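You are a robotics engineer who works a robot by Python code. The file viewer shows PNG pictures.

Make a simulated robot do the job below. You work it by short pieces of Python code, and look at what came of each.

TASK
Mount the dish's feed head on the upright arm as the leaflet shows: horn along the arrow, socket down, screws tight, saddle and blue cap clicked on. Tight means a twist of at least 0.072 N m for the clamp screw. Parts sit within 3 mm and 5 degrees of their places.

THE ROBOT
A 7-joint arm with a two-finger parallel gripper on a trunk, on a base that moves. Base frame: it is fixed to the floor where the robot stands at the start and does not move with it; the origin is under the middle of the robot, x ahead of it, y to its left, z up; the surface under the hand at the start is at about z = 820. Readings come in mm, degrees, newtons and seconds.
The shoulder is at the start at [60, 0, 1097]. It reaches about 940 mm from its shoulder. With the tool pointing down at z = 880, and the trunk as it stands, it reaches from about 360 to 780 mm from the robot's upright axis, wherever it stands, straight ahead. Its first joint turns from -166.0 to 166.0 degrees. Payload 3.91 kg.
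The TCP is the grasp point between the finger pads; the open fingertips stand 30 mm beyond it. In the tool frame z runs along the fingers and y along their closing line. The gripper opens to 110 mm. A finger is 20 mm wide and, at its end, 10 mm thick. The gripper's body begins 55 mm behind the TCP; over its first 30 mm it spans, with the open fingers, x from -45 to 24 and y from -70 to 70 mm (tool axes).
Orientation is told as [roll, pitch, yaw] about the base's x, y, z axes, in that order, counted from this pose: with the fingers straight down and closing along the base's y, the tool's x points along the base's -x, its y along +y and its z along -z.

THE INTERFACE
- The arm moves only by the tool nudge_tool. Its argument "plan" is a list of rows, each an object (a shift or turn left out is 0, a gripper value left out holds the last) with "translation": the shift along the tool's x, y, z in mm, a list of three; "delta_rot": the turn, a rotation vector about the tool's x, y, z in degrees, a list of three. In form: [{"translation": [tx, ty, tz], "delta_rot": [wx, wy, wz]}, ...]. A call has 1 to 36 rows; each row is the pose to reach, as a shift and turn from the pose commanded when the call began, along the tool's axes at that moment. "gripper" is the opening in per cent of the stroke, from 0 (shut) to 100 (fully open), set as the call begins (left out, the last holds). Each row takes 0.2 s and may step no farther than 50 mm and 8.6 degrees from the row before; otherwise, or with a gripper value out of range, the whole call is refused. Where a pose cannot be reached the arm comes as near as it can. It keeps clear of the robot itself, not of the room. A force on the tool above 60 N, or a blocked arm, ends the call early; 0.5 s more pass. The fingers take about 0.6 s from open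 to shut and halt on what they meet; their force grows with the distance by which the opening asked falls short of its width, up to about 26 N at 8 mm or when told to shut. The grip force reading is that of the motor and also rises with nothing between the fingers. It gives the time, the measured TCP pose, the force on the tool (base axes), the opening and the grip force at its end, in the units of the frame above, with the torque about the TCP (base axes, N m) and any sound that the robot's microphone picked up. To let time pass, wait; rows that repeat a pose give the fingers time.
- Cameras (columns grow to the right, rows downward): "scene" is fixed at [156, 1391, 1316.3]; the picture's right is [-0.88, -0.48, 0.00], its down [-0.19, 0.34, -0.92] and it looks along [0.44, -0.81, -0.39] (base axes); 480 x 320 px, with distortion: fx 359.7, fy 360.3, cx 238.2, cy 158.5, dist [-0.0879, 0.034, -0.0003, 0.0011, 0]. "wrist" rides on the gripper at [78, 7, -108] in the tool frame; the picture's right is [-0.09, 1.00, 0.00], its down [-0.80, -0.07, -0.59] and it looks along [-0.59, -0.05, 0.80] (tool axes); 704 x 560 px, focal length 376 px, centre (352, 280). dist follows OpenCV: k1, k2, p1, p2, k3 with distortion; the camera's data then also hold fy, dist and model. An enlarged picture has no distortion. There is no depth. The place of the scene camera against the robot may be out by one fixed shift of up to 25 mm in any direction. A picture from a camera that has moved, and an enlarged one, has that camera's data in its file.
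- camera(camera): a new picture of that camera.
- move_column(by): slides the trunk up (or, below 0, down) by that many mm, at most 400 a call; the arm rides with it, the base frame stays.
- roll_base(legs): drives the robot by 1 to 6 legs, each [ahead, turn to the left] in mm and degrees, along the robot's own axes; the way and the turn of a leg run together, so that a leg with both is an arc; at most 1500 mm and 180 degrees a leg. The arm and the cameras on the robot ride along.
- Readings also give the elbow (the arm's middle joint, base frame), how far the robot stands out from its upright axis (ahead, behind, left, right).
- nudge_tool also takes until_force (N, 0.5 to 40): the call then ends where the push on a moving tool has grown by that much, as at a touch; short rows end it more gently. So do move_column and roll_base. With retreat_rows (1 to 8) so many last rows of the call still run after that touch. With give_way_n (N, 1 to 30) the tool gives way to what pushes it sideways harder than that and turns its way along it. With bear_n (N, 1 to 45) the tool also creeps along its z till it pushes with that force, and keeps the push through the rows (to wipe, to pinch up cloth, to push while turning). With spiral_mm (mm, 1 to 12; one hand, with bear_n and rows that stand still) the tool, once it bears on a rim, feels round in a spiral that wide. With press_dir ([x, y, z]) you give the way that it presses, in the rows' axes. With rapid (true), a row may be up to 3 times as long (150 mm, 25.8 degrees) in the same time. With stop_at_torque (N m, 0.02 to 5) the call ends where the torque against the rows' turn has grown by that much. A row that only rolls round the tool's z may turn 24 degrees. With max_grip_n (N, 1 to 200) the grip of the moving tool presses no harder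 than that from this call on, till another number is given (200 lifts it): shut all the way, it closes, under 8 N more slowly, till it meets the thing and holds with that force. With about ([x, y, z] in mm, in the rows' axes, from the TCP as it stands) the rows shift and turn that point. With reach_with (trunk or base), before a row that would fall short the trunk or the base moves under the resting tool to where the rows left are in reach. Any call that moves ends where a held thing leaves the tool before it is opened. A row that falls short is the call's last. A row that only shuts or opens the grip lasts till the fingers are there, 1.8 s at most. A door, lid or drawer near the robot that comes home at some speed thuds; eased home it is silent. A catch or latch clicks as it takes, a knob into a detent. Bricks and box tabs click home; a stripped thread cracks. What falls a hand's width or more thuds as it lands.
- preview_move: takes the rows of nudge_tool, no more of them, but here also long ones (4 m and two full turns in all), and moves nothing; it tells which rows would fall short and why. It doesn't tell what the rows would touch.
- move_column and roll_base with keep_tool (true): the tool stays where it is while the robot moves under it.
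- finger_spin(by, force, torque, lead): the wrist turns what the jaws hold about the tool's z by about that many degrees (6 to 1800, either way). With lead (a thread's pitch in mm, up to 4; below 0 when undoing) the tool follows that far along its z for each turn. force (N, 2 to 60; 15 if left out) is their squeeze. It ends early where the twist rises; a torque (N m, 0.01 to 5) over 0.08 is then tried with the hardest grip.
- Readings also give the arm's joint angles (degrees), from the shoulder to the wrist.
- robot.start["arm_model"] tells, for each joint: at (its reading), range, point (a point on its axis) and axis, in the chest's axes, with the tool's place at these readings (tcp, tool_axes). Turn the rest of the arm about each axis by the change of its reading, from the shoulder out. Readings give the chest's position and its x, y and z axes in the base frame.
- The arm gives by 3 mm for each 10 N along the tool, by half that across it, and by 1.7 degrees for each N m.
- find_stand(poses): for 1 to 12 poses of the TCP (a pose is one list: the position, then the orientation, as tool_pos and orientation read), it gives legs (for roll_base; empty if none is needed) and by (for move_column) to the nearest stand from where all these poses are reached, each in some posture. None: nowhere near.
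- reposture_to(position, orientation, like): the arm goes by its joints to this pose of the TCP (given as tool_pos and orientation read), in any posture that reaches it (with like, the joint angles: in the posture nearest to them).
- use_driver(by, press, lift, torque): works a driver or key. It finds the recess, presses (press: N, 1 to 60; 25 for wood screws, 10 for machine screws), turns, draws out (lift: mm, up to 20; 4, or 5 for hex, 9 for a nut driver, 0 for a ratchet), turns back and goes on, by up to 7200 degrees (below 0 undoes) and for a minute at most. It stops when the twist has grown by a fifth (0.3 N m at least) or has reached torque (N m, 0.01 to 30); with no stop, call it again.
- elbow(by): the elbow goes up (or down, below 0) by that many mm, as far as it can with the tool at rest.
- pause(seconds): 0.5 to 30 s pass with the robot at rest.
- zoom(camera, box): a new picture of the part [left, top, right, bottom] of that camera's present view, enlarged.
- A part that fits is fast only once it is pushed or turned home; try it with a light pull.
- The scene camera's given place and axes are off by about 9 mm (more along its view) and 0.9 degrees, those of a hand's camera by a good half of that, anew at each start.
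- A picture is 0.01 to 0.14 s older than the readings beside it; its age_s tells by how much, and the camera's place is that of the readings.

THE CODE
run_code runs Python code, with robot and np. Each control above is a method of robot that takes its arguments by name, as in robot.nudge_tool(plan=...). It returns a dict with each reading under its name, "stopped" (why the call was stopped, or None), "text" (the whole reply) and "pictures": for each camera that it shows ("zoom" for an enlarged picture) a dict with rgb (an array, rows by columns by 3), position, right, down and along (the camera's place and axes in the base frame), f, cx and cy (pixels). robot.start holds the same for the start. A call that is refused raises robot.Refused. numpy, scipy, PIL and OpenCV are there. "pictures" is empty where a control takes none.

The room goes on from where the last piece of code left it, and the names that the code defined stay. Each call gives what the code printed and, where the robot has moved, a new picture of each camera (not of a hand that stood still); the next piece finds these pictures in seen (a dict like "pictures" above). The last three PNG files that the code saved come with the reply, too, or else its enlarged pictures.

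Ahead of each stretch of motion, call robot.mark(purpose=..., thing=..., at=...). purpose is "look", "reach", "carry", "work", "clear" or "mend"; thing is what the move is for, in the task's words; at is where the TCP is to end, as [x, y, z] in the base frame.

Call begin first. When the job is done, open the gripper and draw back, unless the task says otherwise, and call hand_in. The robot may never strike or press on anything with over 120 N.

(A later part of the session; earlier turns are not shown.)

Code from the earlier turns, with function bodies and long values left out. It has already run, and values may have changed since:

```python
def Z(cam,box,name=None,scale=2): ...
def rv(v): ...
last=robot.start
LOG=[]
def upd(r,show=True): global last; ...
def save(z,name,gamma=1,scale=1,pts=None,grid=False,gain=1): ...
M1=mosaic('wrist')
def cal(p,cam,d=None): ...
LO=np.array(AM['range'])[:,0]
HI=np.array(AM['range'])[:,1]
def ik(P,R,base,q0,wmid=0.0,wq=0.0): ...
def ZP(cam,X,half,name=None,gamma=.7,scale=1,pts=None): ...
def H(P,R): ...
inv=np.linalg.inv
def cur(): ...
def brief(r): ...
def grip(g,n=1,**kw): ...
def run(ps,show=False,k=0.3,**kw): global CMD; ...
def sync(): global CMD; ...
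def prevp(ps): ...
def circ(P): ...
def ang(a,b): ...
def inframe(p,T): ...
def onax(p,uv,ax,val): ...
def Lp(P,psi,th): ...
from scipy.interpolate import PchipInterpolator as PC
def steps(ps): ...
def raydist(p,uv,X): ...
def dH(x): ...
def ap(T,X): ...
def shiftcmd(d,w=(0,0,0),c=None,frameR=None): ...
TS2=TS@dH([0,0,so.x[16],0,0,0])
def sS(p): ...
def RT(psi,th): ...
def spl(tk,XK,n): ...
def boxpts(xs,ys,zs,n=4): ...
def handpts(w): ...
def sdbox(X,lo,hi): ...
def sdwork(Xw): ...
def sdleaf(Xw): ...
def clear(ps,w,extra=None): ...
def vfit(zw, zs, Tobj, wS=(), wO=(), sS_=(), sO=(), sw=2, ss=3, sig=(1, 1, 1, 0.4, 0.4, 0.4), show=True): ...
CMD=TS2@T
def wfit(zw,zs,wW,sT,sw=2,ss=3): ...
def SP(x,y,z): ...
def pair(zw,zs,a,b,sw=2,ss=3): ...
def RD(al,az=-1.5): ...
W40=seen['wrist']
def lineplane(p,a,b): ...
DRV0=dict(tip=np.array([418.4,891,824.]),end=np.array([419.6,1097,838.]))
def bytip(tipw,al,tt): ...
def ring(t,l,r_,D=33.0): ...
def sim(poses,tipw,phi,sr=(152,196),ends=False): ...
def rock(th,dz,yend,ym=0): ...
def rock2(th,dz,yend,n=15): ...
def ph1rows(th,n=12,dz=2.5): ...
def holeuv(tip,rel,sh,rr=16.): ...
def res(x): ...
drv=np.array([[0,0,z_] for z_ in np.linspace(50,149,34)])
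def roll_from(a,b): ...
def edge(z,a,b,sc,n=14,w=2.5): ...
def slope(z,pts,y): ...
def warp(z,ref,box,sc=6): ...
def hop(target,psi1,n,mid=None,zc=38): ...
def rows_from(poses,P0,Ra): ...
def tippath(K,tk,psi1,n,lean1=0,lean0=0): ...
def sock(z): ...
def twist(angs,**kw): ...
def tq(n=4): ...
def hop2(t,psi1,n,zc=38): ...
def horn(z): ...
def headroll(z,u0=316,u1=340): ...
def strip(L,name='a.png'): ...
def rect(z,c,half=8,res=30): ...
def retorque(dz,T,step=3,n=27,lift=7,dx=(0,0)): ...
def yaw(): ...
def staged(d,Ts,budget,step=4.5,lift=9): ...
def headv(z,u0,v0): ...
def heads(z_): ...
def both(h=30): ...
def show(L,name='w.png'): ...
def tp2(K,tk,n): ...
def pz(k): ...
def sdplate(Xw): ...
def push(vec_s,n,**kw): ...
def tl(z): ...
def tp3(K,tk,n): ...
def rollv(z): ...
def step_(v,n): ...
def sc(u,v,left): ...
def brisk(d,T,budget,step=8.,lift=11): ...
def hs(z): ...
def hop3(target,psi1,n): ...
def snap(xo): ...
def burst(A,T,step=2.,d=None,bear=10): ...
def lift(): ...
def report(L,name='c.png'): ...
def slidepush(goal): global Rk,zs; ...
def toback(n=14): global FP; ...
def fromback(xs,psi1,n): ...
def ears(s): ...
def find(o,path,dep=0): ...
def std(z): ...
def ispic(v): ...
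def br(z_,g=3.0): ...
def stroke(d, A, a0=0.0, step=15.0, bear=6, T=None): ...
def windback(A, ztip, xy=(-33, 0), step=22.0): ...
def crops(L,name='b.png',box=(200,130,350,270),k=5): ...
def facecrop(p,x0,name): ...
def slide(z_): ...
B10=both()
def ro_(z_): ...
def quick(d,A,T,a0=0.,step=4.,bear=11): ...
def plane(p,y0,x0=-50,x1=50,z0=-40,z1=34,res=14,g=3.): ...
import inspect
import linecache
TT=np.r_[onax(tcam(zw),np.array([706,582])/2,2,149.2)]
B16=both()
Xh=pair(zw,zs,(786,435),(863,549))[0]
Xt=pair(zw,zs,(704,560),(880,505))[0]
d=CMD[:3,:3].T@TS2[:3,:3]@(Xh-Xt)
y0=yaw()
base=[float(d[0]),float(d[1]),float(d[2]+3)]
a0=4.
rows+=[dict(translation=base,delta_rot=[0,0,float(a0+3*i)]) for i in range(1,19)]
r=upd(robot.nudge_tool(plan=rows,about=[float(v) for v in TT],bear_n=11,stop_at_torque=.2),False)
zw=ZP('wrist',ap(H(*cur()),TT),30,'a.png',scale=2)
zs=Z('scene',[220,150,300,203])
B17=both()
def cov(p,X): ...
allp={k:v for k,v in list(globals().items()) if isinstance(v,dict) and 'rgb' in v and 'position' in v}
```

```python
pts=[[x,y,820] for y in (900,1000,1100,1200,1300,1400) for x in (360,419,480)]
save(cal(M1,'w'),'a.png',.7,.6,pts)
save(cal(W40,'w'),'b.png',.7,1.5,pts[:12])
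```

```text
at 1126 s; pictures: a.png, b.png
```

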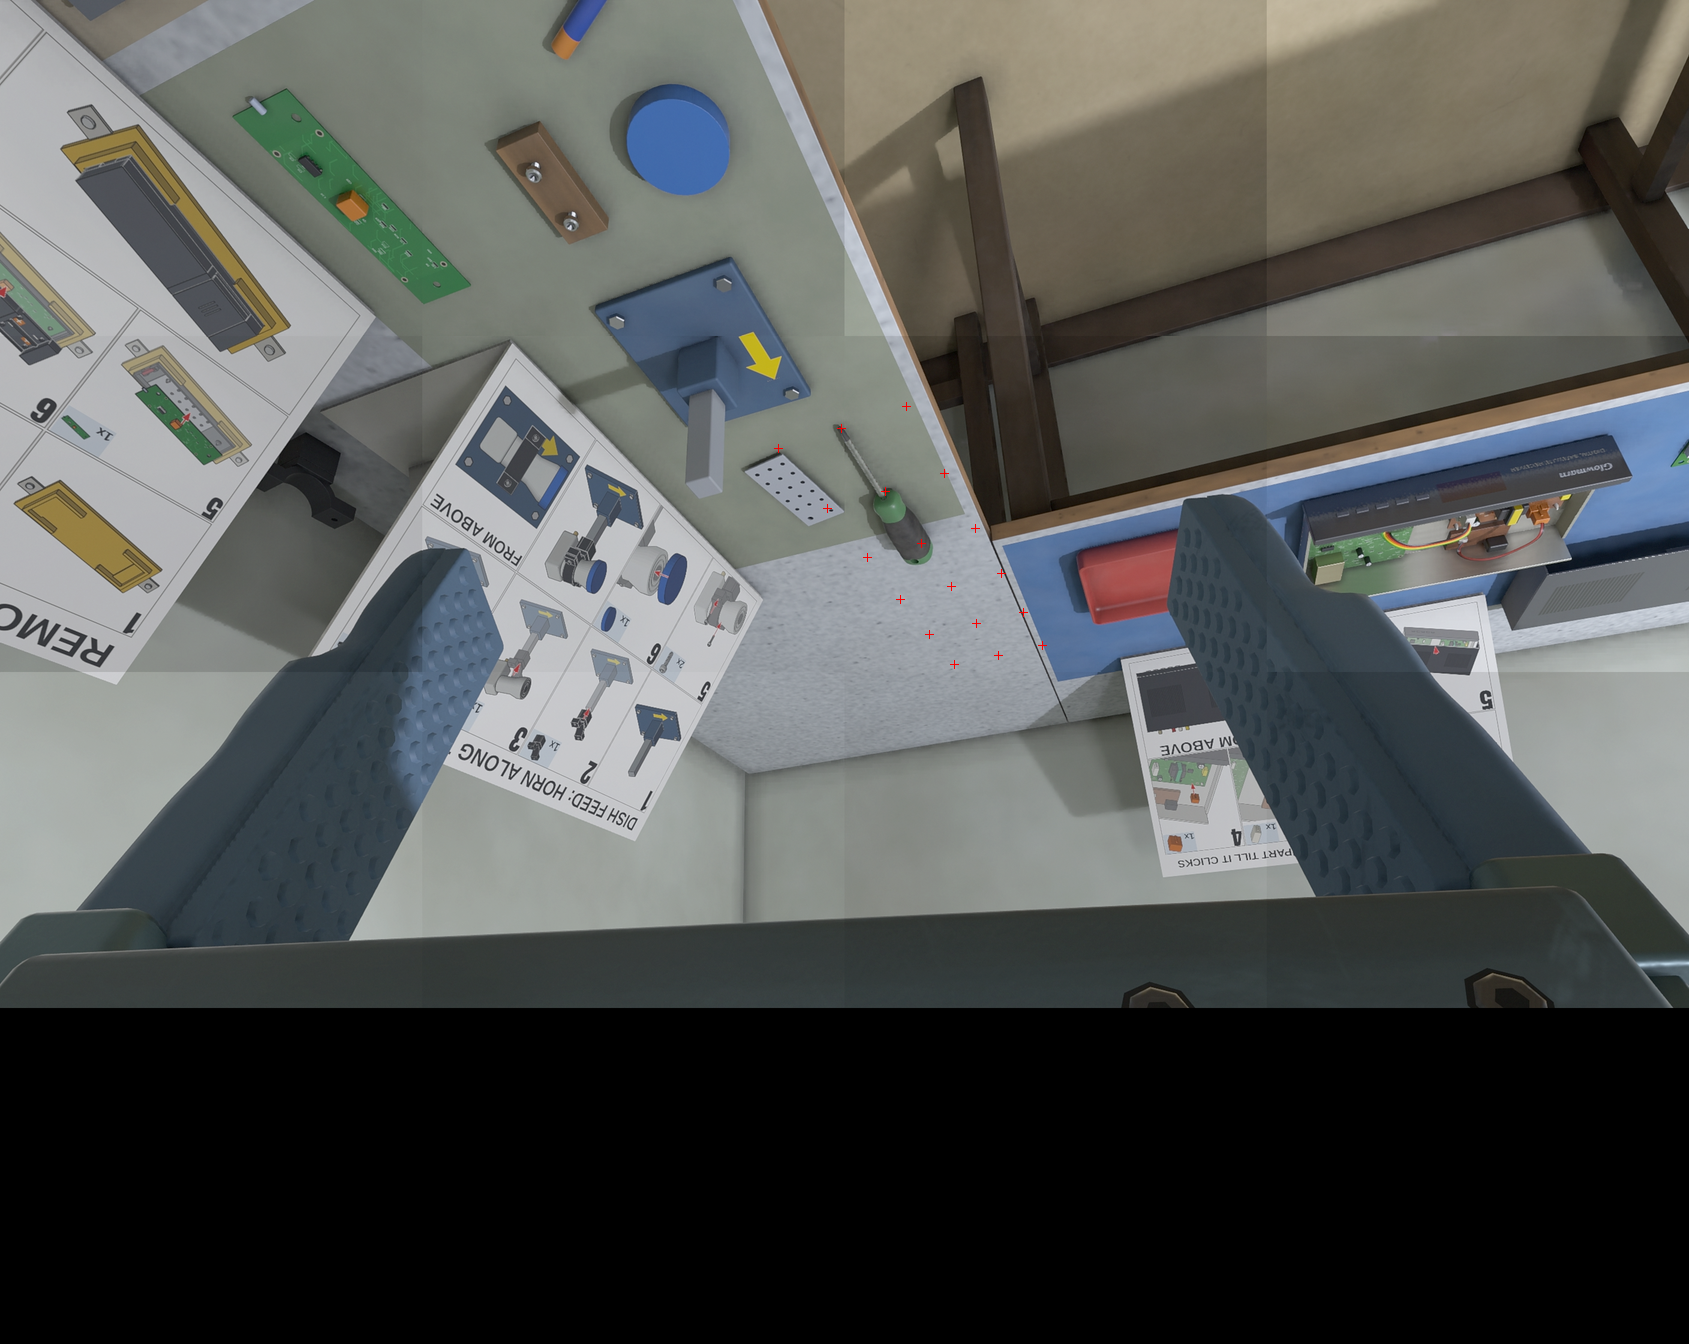

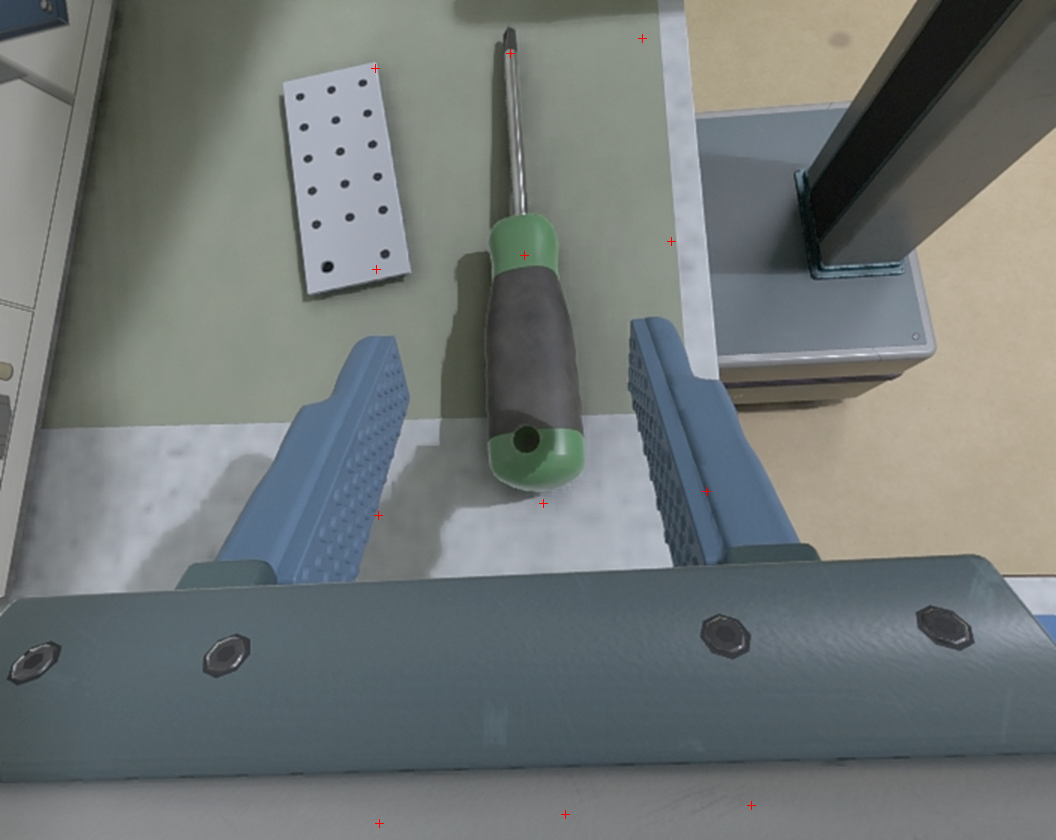

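```python
sync();print(np.round(RT(269.65,25)-RD(25,-.35),3))
t0=ap(CMD,TT);print(t0,yaw())
K=np.array([[*t0,yaw(),90],[t0[0]-1,t0[1],t0[2]+16,yaw()+8,90],[428,792,1022,yaw()+40,90],[416,835,1012,yaw()+95,86],[416,872,960,232,72],[418,888,890,262,48],[418.5,891,850,269.65,29],[418.5,891,832,269.65,25]])
f=PC([0,1.7,5.7,12.6,20,25.2,28.2,30],K)
def tipose(k): R_=RT(k[3],k[4]);return (np.array(k[:3])-R_@TT,R_)
psD=[tipose(k) for k in f(np.arange(1,31))]
print(steps(psD));a=clear(psD,33,drv);print(a[:,0].round())
R25=RT(269.65,25);PV=np.array([-.3,0,-23.]);tipL=np.array([418.5,891,823.5]);Lp=172.2
def pivpose(a_): a_=np.radians(a_);return (tipL+Lp*np.array([.006,np.cos(a_),np.sin(a_)])-R25@PV,R25)
psP=[pivpose(a_) for a_ in (25,22.5,20,17.5,15,13,11.5,10.5)]
clear(psP,33);print(psP[-1][0])
pr=prevp(psD+psP[::2]+[psP[-1]])
for cz in (976,930):
    q=np.array(last['joint angles'])
    for p,R_ in psD[::3]+[psP[-1]]:
        q,e,pts=ik(p,R_,(105.2,666.5,-1.97,cz),q,.3,.01)
    print(cz,q.round(),round(e,1));print(pts.round())
```

```text
[[-0.    0.58 -0.9 ]
 [-0.58 -0.    0.91]
 [-0.91  0.91  0.  ]]
[441.96 774.6  995.09] 79.72385747076926
(np.float64(32.04981323157469), np.float64(8.713678512792152))
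clearance work/leaflet/table [ 9.94 -3.98 13.06] [22 28 29]
[12. 17. 22. 23. 25. 26. 28. 30. 32. 34. 35. 36. 36. 36. 37. 38. 38. 37. 35. 32. 28. 25. 10. 17. 26. 33. 39. 45. 53. 61.]
clearance work/leaflet/table [106.41  26.03 -11.53] [0 7 7]
[ 398.69 1060.14  845.16]
35 every row is in reach
976 [-32.  54.  20.  88.  28.  89. -54.] 0.0
[[ 165.  664.  816.]
 [ 165.  664.  976.]
 [ 246.  710. 1043.]
 [ 445.  839. 1169.]
 [ 507.  919. 1108.]
 [ 584. 1059.  932.]
 [ 521. 1059.  902.]]
930 [-31.  50.  21.  89.  29.  92. -52.] 0.0
[[ 165.  664.  770.]
 [ 165.  664.  930.]
 [ 241.  707. 1004.]
 [ 431.  829. 1149.]
 [ 497.  912. 1097.]
 [ 584. 1059.  932.]
 [ 521. 1059.  902.]]
at 1126 s; pictures: scene, wrist
```

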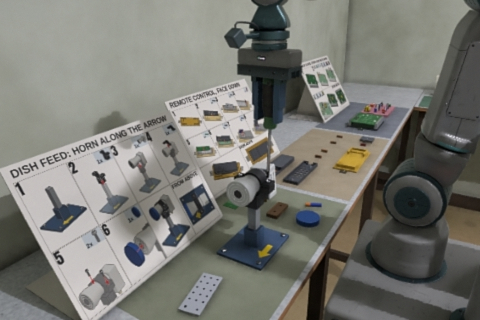

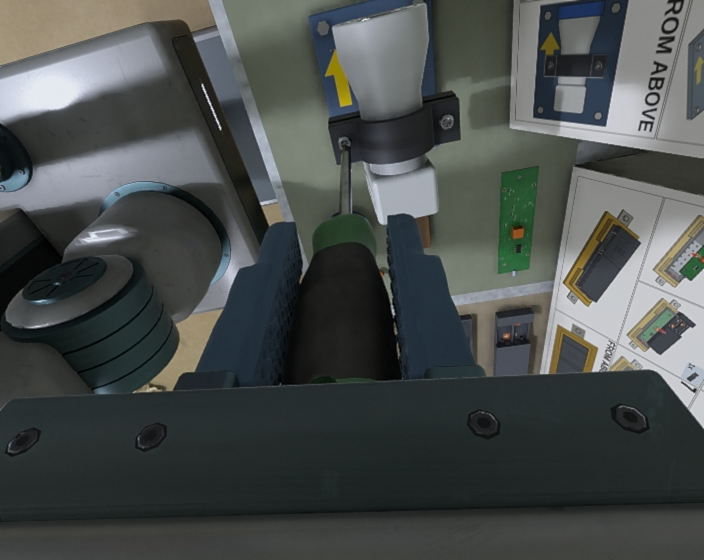

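```python
def RL(psi,al): return rv([al-90,0,0])@RT(psi,90)
print(np.abs(RL(270,25)-RD(25,0)).max())
def tipose(k): R_=RL(k[3],k[4]);return (np.array(k[:3])-R_@TT,R_)
K=np.array([[*t0,yaw(),90],[t0[0]-1,t0[1],t0[2]+16,yaw()+8,90],[428,795,1020,yaw()+38,88],[416,842,1002,yaw()+88,76],[416,875,940,220,56],[418,888,880,254,38],[418.5,891,846,267,28],[418.5,891,832,270,25]])
f=PC([0,1.7,5.6,12,19,23.8,26.3,28],K)
psD=[tipose(k) for k in f(np.arange(1,29))]
print(steps(psD));a=clear(psD,33,drv);print(a[:,0].round())
R25=RL(270,25)
psP=[pivpose(a_) for a_ in (25,22.5,20,17.5,15,13,11.5,10.5)]
clear(psP,33);print(psP[-1][0])
pr=prevp(psD+psP[::2]+[psP[-1]])
for cz in (976,930):
    q=np.array(last['joint angles'])
    for p,R_ in psD[::3]+[psP[-1]]:
        q,e,pts=ik(p,R_,(105.2,666.5,-1.97,cz),q,.3,.01)
    print(cz,q.round(),round(e,1));print(pts.round())
```

```text
2.950808594753494e-16
(np.float64(25.204164997652587), np.float64(8.356637370782629))
clearance work/leaflet/table [ 12.24 159.01  13.36] [ 0 27 27]
[ 12.  17.  22.  22.  23.  25.  27.  29.  31.  33.  35.  36.  37.  39.  41.  43.  46.  48.  52.  57.  65.  73.  83.  94. 105. 106. 106. 106.]
clearance work/leaflet/table [169.45 143.83   3.69] [0 7 7]
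[ 419.53 1039.34  845.43]
33 every row is in reach
976 [-56.  59.  19.  77. -32. 112.  -8.] 0.0
[[ 165.  664.  816.]
 [ 165.  664.  976.]
 [ 222.  743. 1035.]
 [ 356.  950. 1143.]
 [ 388. 1052. 1093.]
 [ 420. 1225.  932.]
 [ 420. 1162.  902.]]
930 [-65.  53.   5.  78. -26. 112. -17.] 0.0
[[ 165.  664.  770.]
 [ 165.  664.  930.]
 [ 207.  745.  999.]
 [ 311.  955. 1130.]
 [ 354. 1056. 1086.]
 [ 420. 1225.  932.]
 [ 420. 1162.  902.]]
at 1126 s; pictures: scene, wrist
```

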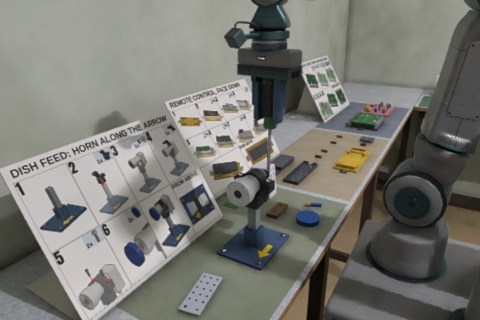

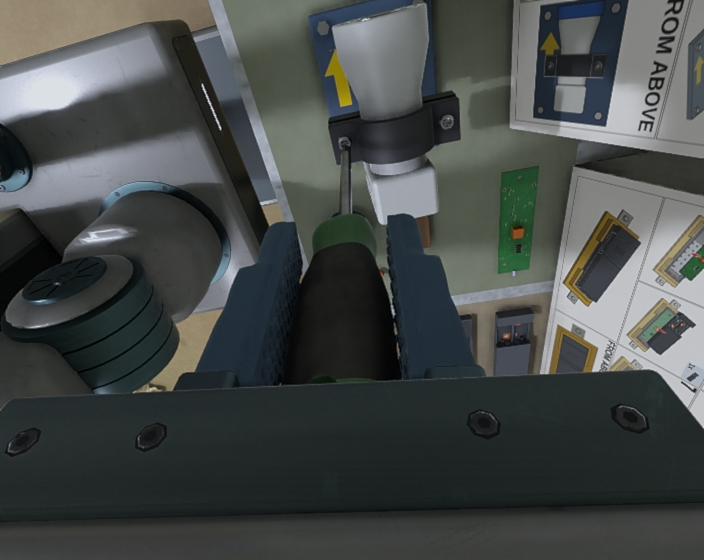

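```python
print(last['trunk travel left (down, up)'],last['stands out'],LO,HI)
for cz in (946,926,906,886):
    for psi in (177,267,357):
        q,e,pts=ik([399.5,620,852],RT(psi,90),(105.2,666.5,-1.97,cz),[0,0,-10,150,0,30,197-psi],.3,.0)
        print(cz,psi,q.round(),round(e,1))
    q,e,pts=ik(SP(0,64+25,0),RT(356.7,0),(105.2,666.5,-1.97,cz),[-86,53,-47,102,-28,102,-138],.3,0);print(' hor cam+x',q.round(),round(e,1),pts[3].round())
    q,e,pts=ik(SP(0,64+25,0),RD(0,-3.3),(105.2,666.5,-1.97,cz),[-86,53,-47,102,-28,102,-48],.3,0);print(' hor cam up',q.round(),round(e,1),pts[3].round())
```

```text
[-421.0, 189.0] [391.0, 257.0, 277.0, 258.0] [-164.  -84. -147.    2. -164. -115. -172.] [164. 118. 147. 147. 164. 115. 172.]
946 177 [ 25.  -2.  16. 147.   1.  37.  -9.] 13.4
946 267 [ 25.  -2.  16. 147.   1.  37. -99.] 13.4
946 357 [ -73.   -9.  -77.  147.  -14.   39. -172.] 13.5
 hor cam+x [ -90.   52.  -54.  102.  -30.  102. -143.] 0.0 [ 205.  976. 1163.]
 hor cam up [-95.  58. -63. 102. -25.  99. -60.] 0.0 [ 182.  997. 1132.]
926 177 [ 38.  -7.  27. 147.   5.  40. -13.] 6.9
926 267 [  37.   -7.   27.  147.    5.   40. -103.] 6.9
926 357 [ -52.  -11.  -56.  147.  -14.   41. -172.] 6.9
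 hor cam+x [ -92.   51.  -57.  102.  -31.  103. -146.] 0.0 [ 198.  972. 1150.]
 hor cam up [-96.  57. -65. 102. -27. 100. -62.] 0.0 [ 178.  992. 1121.]
906 177 [  4. -10.  -4. 147.  -1.  43.  -7.] 0.0
906 267 [-29. -12. -34. 147. -10.  44. -86.] 0.0
906 357 [ -71.  -31.  -64.  147.  -35.   53. -146.] 0.0
 hor cam+x [ -93.   50.  -59.  101.  -32.  104. -148.] 0.0 [ 192.  968. 1136.]
 hor cam up [-96.  55. -66. 101. -28. 101. -64.] 0.0 [ 175.  986. 1112.]
886 177 [  2. -13.  -6. 145.  -2.  48.  -6.] 0.0
886 267 [-19. -14. -24. 145.  -8.  48. -89.] 0.0
886 357 [ -67.  -32.  -59.  145.  -32.   57. -148.] 0.0
 hor cam+x [ -94.   49.  -62.  100.  -33.  105. -151.] 0.0 [ 186.  964. 1122.]
 hor cam up [-99.  57. -72. 100. -28. 100. -69.] 0.0 [ 164.  991. 1084.]
at 1126 s; pictures: none, as the robot has not moved
```

```python
K=np.array([[*t0,yaw(),90],[t0[0]-1,t0[1],t0[2]+16,yaw()+8,90],[428,795,1020,yaw()+38,88],[417,840,1010,yaw()+88,76],[416,873,975,220,56],[418,887,943,254,38],[418.5,891,925,267,28],[418.5,891,919,270,25]])
f=PC([0,1.7,5.6,12,19,23.8,26.3,28],K)
psD=[tipose(k) for k in f(np.arange(1,29))]
print(steps(psD));a=clear(psD,33,drv);pr=prevp(psD)
assert 'every row' in pr['text'] and a[:,0].min()>8 and steps(psD)[1]<8.6
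robot.mark(purpose='carry',thing='screwdriver back to its place',at=[float(v) for v in psP[-1][0]])
r=run(psD,k=1)
zs=Z('scene',[220,150,300,203]);print(headroll(zs,306,345),hs(zs),heads(zs))
print(ap(H(*cur()),TT))
```

```text
(np.float64(19.29335037502574), np.float64(8.356637370782629))
clearance work/leaflet/table [ 12.24 198.95 100.36] [ 0 27 27]
28 every row is in reach
t 1132.2 pos [ 416.68 1026.82  984.96] ori [-53.04  -0.05   0.39] F [0.0, -0.7, -0.7] T [0.03, 0.02, -0.02] w 33.0 g 25.8 stop None {}
  q [-76.7, 43.9, -15.1, 79.5, -20.9, 115.1, -30.6] elbow [251.6, 942.7, 1224.0] chest z 976.4
roll -0.14  slide 12.10 [ -2.98 -13.9 ] near 71.46 far 55.24
[418.55 892.15 920.74]
at 1132 s; pictures: scene, wrist, 2272_zoom.png
```

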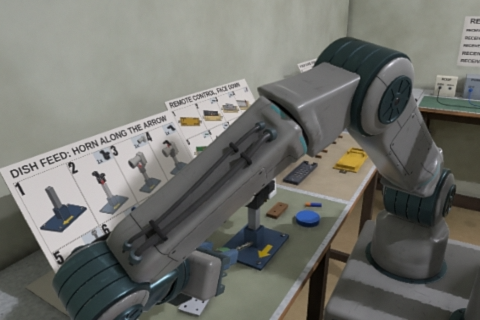

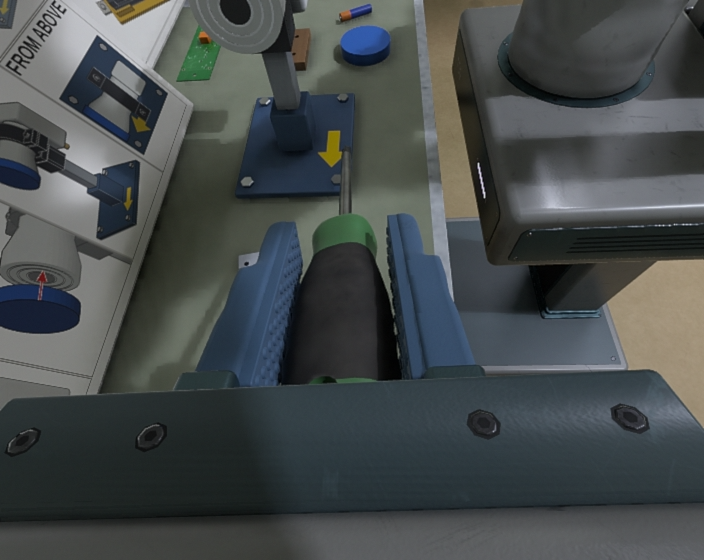

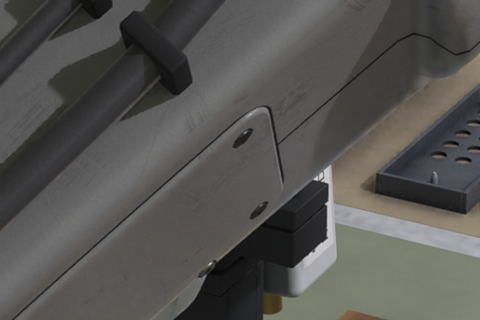

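```python
r=upd(robot.move_column(by=-88),False);sync();brief(r);print(r['chest position'],ap(CMD,TT),r['joint angles'])
psP=[pivpose(a_) for a_ in (26.3,24.5,22.5,20,17.5,15.2,13.2,11.7,10.7)]
print(steps(psP));clear(psP,33);pr=prevp(psP)
```

```text
t 1133.8 pos [ 417.49 1027.04  896.36] ori [-53.17   0.32   0.28] F [0.0, 0.4, -1.0] T [0.04, -0.02, -0.04] w 33.0 g 26.2 stop None {}
[104.7, 666.2, 888.2] [418.67 892.22 832.44] [-76.7, 44.2, -15.3, 79.3, -20.7, 115.1, -31.1]
(np.float64(7.513046405902839), np.float64(0.1916730348852353))
clearance work/leaflet/table [166.5  143.91   4.28] [0 8 8]
9 every row is in reach
at 1134 s; pictures: scene, wrist
```

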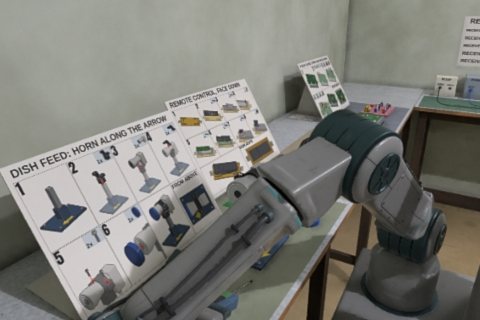

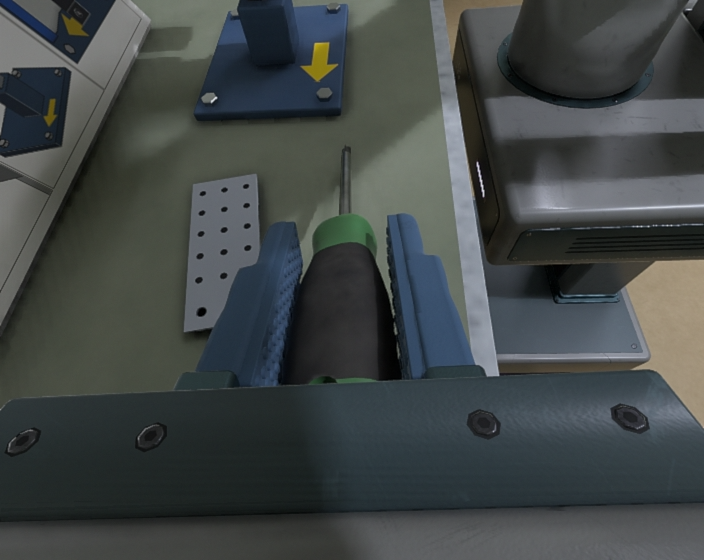

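```python
r=run(psP,k=1,max_grip_n=5,until_force=6)
zw=Z('wrist',[130,40,560,382]);save(zw,'a.png',.7,1.5)
zs=Z('scene',[130,220,280,320],'b.png',2)
```

```text
t 1136.6 pos [ 417.8  1039.75  845.56] ori [-53.17   0.22   0.27] F [-0.8, -0.5, 0.1] T [-0.04, -0.02, 0.0] w 33.2 g 5.9 stop None {}
  q [-76.2, 49.7, -14.2, 77.7, -18.9, 111.8, -28.5] elbow [257.1, 962.2, 1106.2] chest z 888.2
at 1137 s; pictures: scene, wrist, a.png, b.png
```

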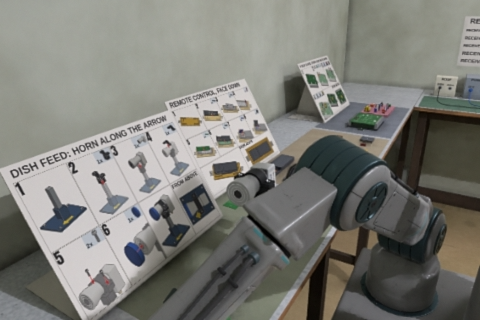

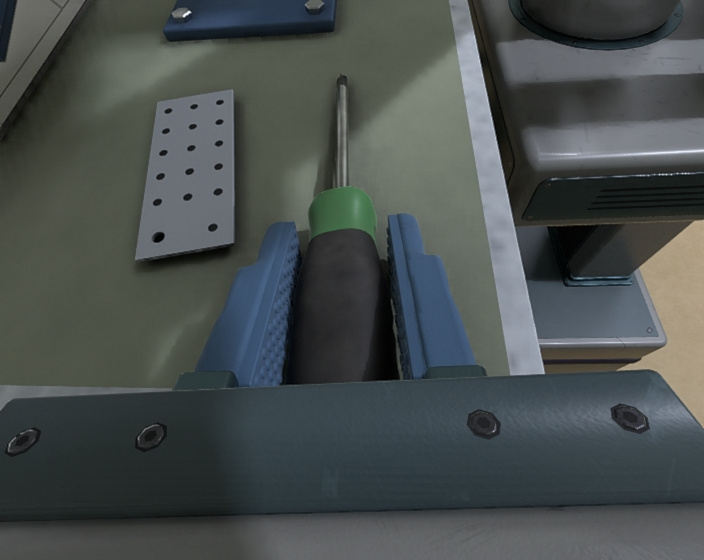

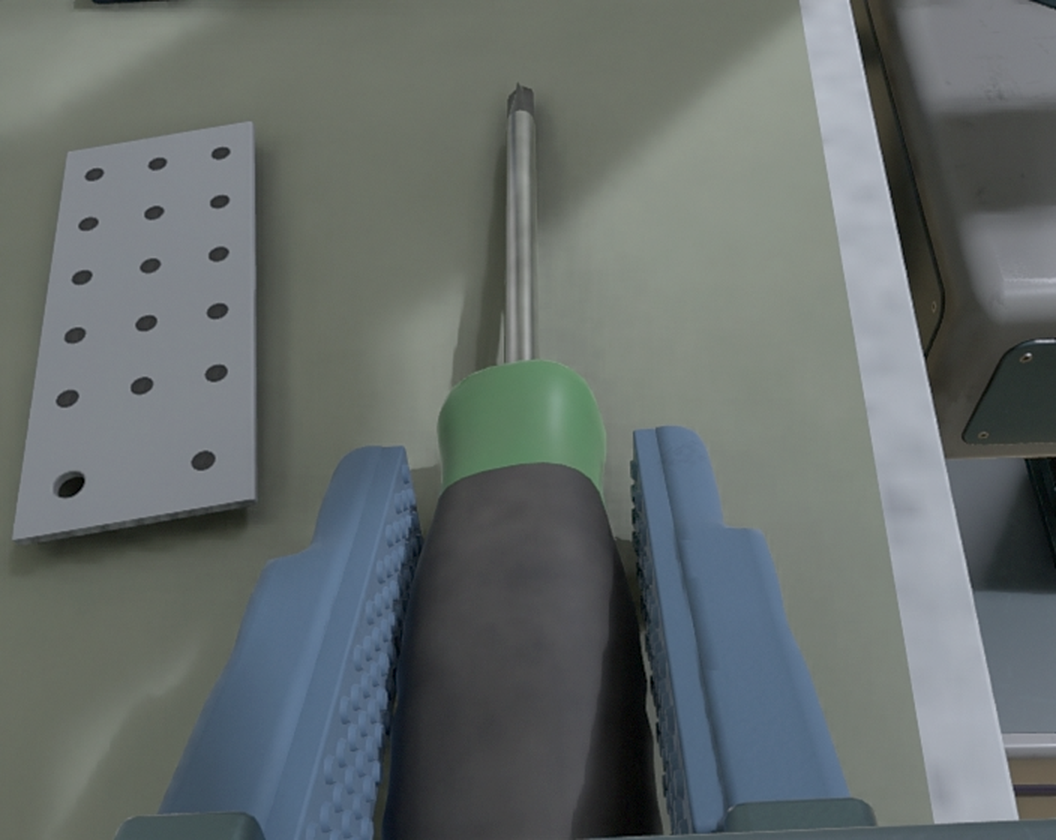

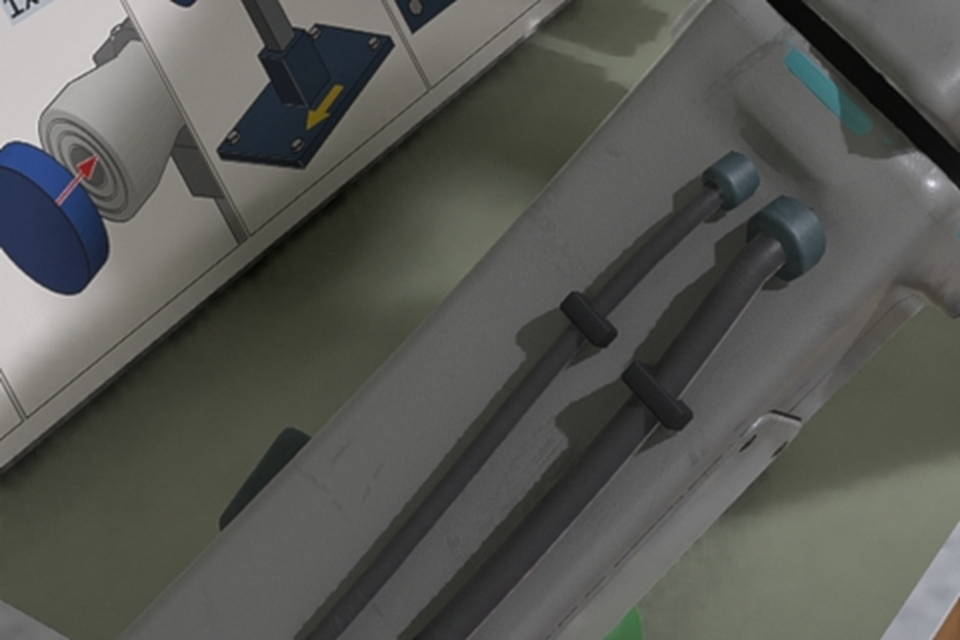

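```python
robot.mark(purpose='clear',thing='screwdriver',at=[418,1040,900])
r=grip(34.5,n=2,max_grip_n=200);print(r.get('heard'))
zw=Z('wrist',[130,40,560,382]);save(zw,'a.png',.7,1.5)
```

```text
t 1137.1 pos [ 417.67 1039.89  845.59] ori [-53.1    0.19   0.29] F [0.8, -0.3, 0.2] T [0.01, 0.01, -0.01] w 38.0 g 0.0 stop None {'mean force': [0.03, 0.25, -0.03]}
None
at 1137 s; pictures: scene, wrist, a.png
```

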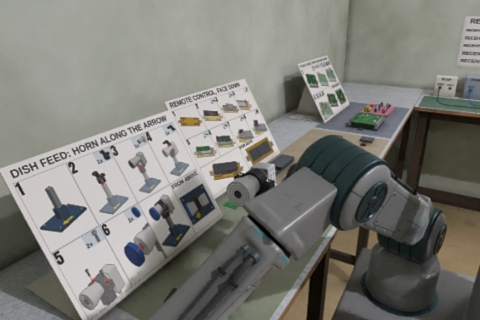

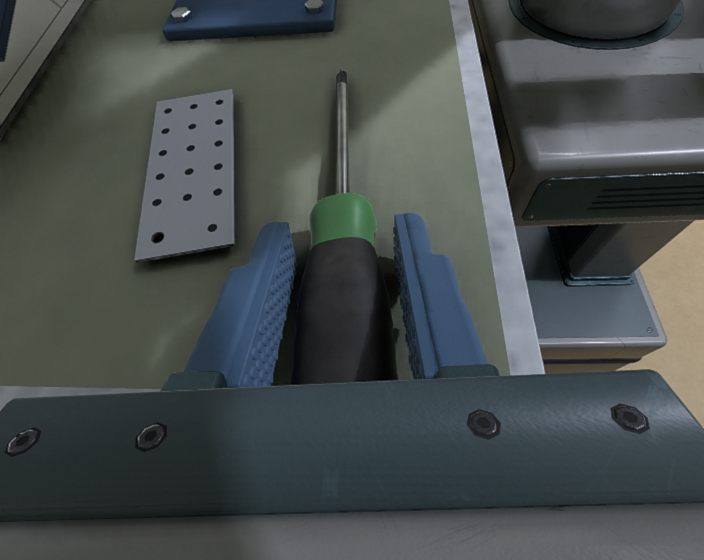

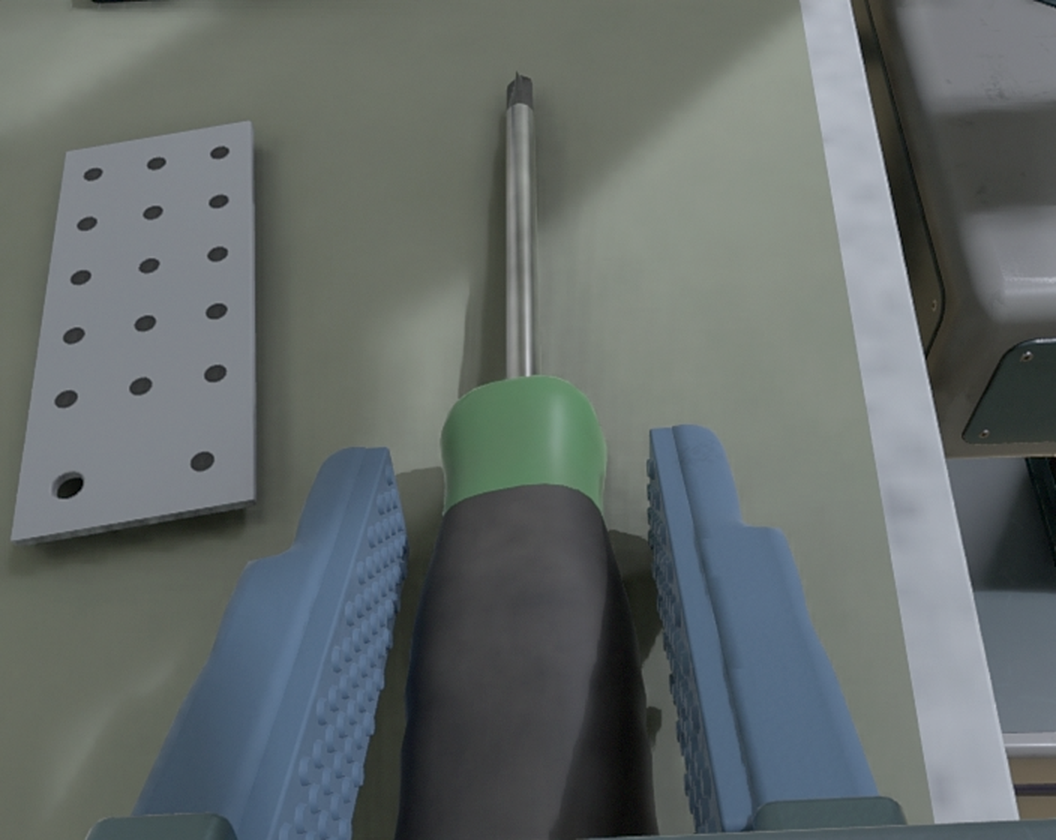

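```python
sync();P0=CMD[:3,3].copy()
K=np.array([[*P0,270,25],[P0[0],P0[1]+2,P0[2]+14,270,25],[417,1038,915,270,33],[408,960,1020,269,58],[398,850,1056,268,76],[396,730,1056,267,88],[398,645,1015,266.7,90],[399.5,621,935,266.7,90],[399.5,620,888,266.7,90]])
f=PC([0,1.5,3.7,7.2,10,12.8,15.2,17.3,19],K)
psC=[(k[:3],RL(k[3],k[4])) for k in f(np.arange(1,20))]
print(steps(psC));a=clear(psC,76);print(a[:,0].round());pr=prevp(psC+[(np.array([399.5,620,851]),RL(266.7,90))])
zw=Z('wrist',[130,40,560,382]);save(zw,'a.png',.7,1.5)
```

```text
(np.float64(44.07322493919468), np.float64(7.8276682688065975))
clearance work/leaflet/table [ 18.83 145.32  11.6 ] [10  0  0]
[199. 192. 181. 170. 152. 128. 101.  70.  37.  21.  19.  23.  21.  30.  61.  56.  49.  51.  51.]
20 every row is in reach
at 1137 s; pictures: scene, wrist, a.png
```

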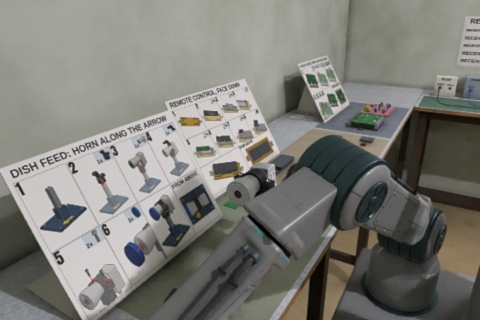

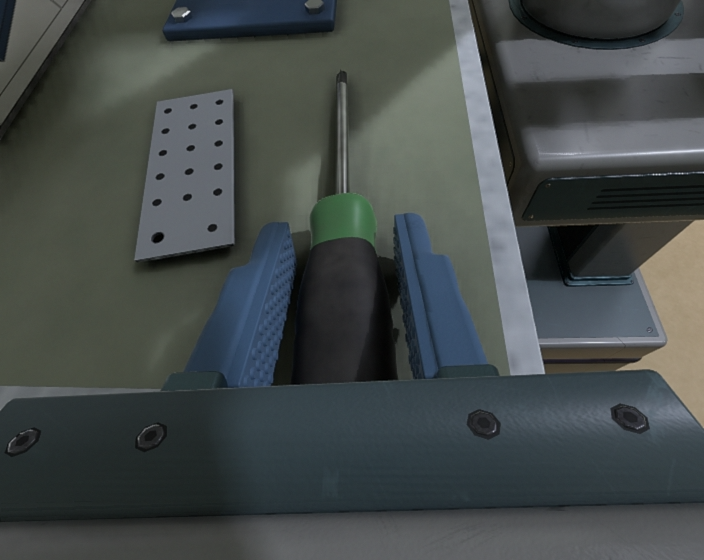

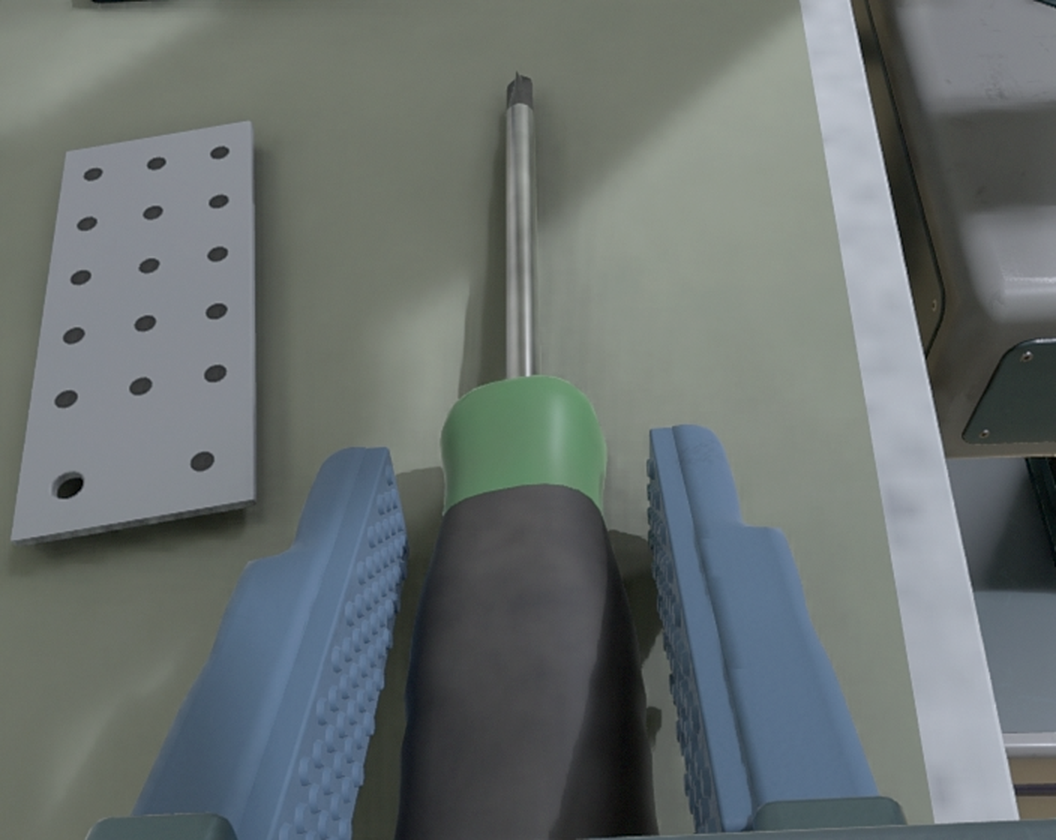

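```python
r=run(psC[:4],k=0,gripper=69);WD1=r['pictures'].get('wrist')
robot.mark(purpose='reach',thing='blue cap',at=[399.5,620,852])
r=run(psC[4:],k=1)
if WD1: save(cal(WD1,'w'),'c.png',.7,1,[DRV0['tip'],DRV0['end']])
zw=Z('wrist',[220,80,490,295]);save(cal(zw,'w'),'a.png',.7,2,[[399.5+29.5*np.cos(a),620+29.5*np.sin(a),833] for a in np.radians(np.arange(0,360,30))])
zs=Z('scene',[220,150,300,203]);print(headroll(zs,306,345),hs(zs),heads(zs))
zs2=Z('scene',[265,175,355,235],'b.png',3)
```

```text
t 1138.4 pos [ 418.3  1034.83  924.03] ori [-43.35   0.23   0.47] F [0.3, -0.5, 0.1] T [-0.02, 0.01, -0.01] w 76.1 g 0.0 stop None {}
  q [-75.2, 39.0, -13.5, 78.3, -18.3, 112.2, -30.6] elbow [247.2, 918.7, 1160.6] chest z 888.2
t 1141.9 pos [400.9  617.47 886.13] ori [12.1   0.02 -3.02] F [0.2, 0.3, 0.3] T [0.02, -0.01, -0.02] w 76.1 g 0.1 stop None {}
  q [-63.6, -33.4, -53.3, 141.1, -29.3, 63.6, -59.2] elbow [104.4, 483.2, 1215.6] chest z 887.5
roll 4.74  slide -0.35 [ 0.02 -0.89] near 71.10 far 57.89
at 1142 s; pictures: scene, wrist, a.png, b.png
```

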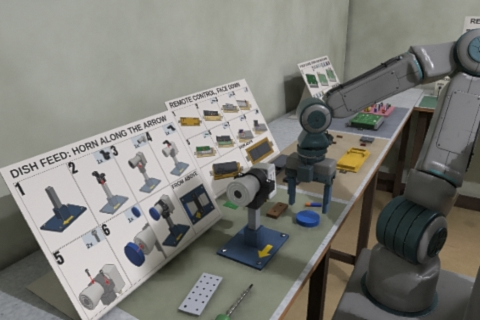

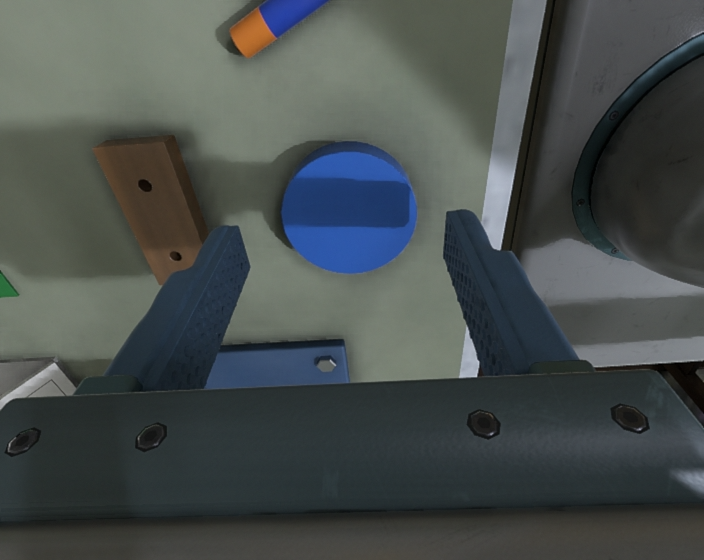

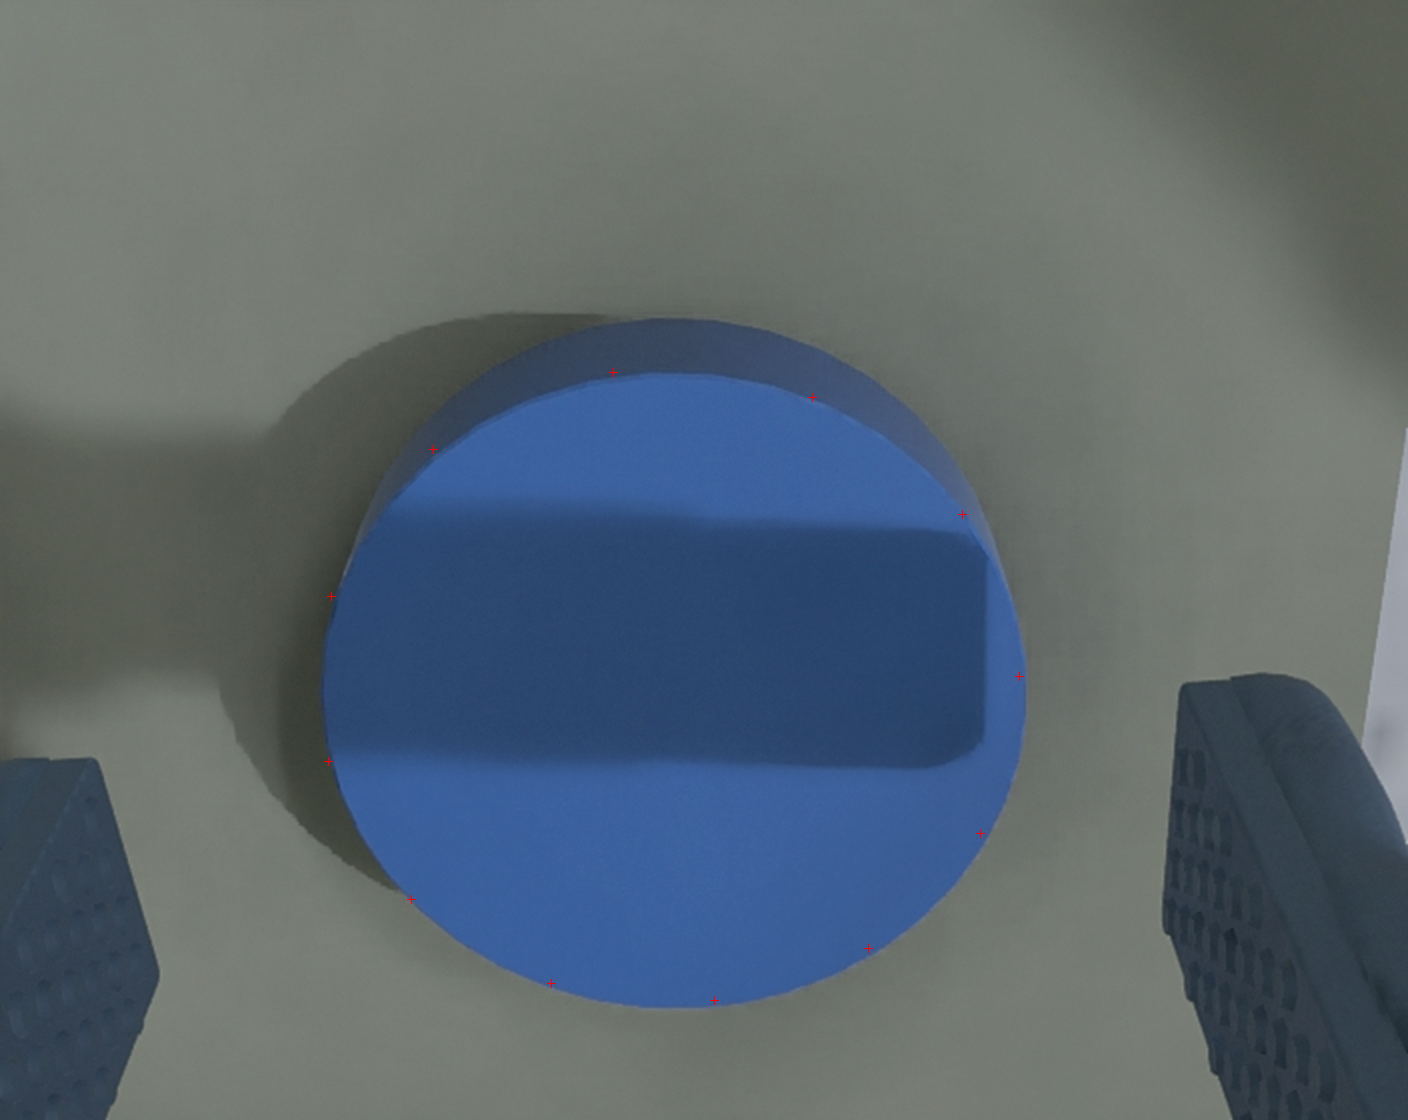

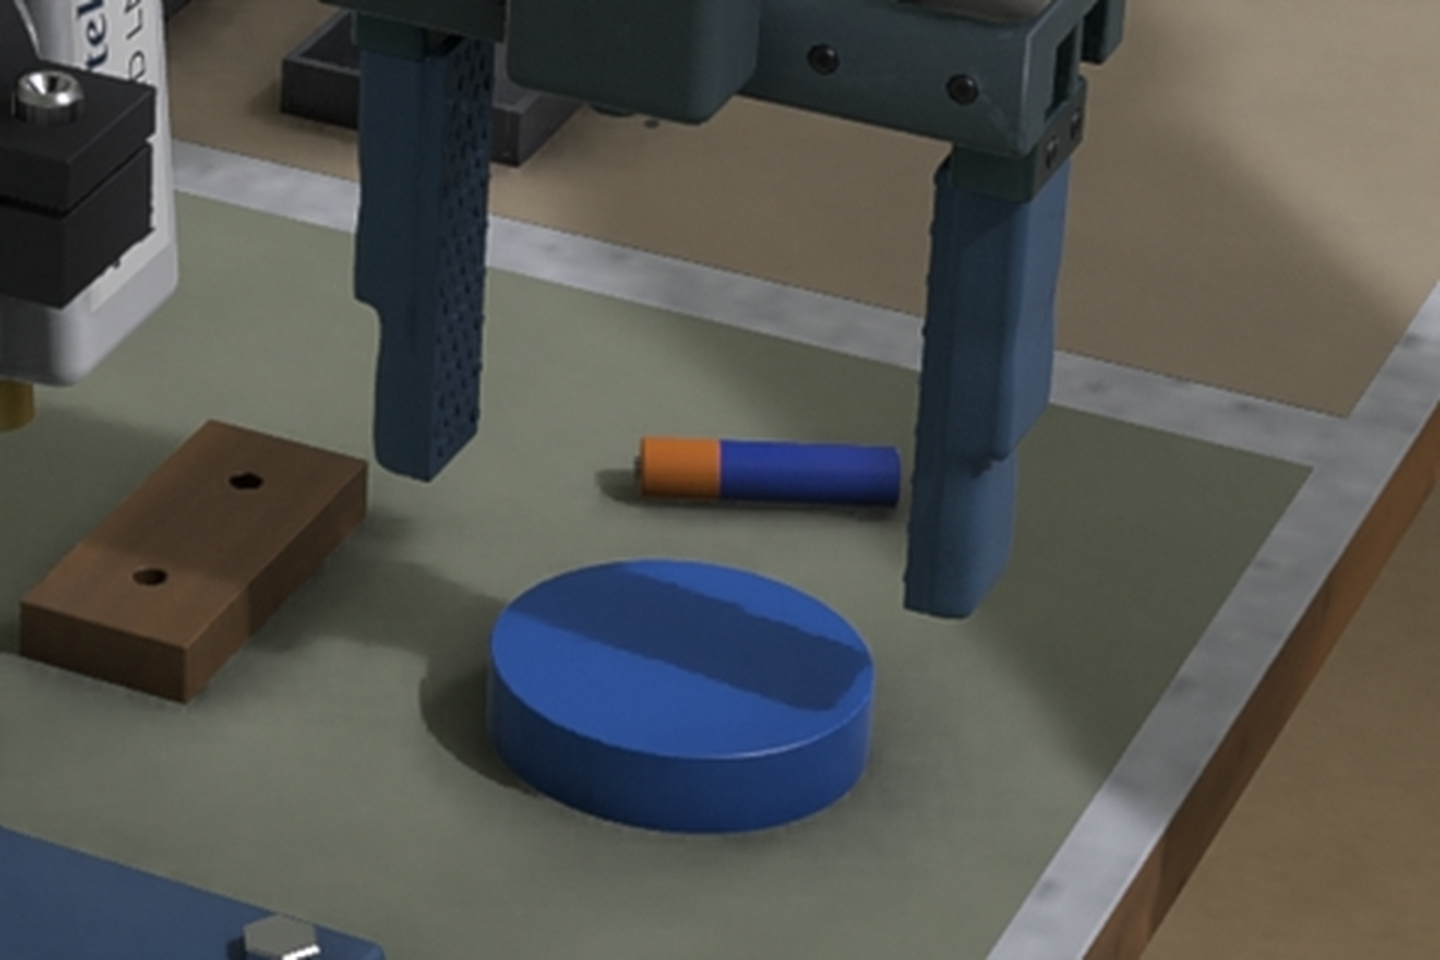

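```python
sync();Rc=RL(266.7,90);Pc=np.array([399.2,620.4,852.0])
ps=[(np.array([*(CMD[:2,3]+(Pc[:2]-CMD[:2,3])*min(1,u*2.2)),CMD[2,3]+(Pc[2]-CMD[2,3])*u]),Rc) for u in (.15,.3,.45,.6,.75,.88,.96,1)]
r=run(ps,k=1,until_force=3)
zw=Z('wrist',[220,80,490,295]);save(cal(zw,'w'),'a.png',.7,2,[[399.2+29.5*np.cos(a),620.4+29.5*np.sin(a),833] for a in np.radians(np.arange(0,360,30))])
zs2=Z('scene',[265,175,355,235],'b.png',3)
zd=Z('scene',[160,240,280,320]);save(cal(zd,'s'),'c.png',.7,2,[DRV0['tip'],(DRV0['tip']+DRV0['end'])/2])
```

```text
t 1143.9 pos [399.14 619.92 853.36] ori [11.98 -0.03 -3.06] F [0.0, -0.7, 0.2] T [-0.01, -0.04, 0.02] w 76.1 g 0.0 stop None {}
  q [-65.5, -30.1, -58.4, 145.0, -30.8, 56.0, -59.3] elbow [117.7, 495.2, 1222.6] chest z 887.5
at 1144 s; pictures: scene, wrist, a.png, b.png, c.png
```

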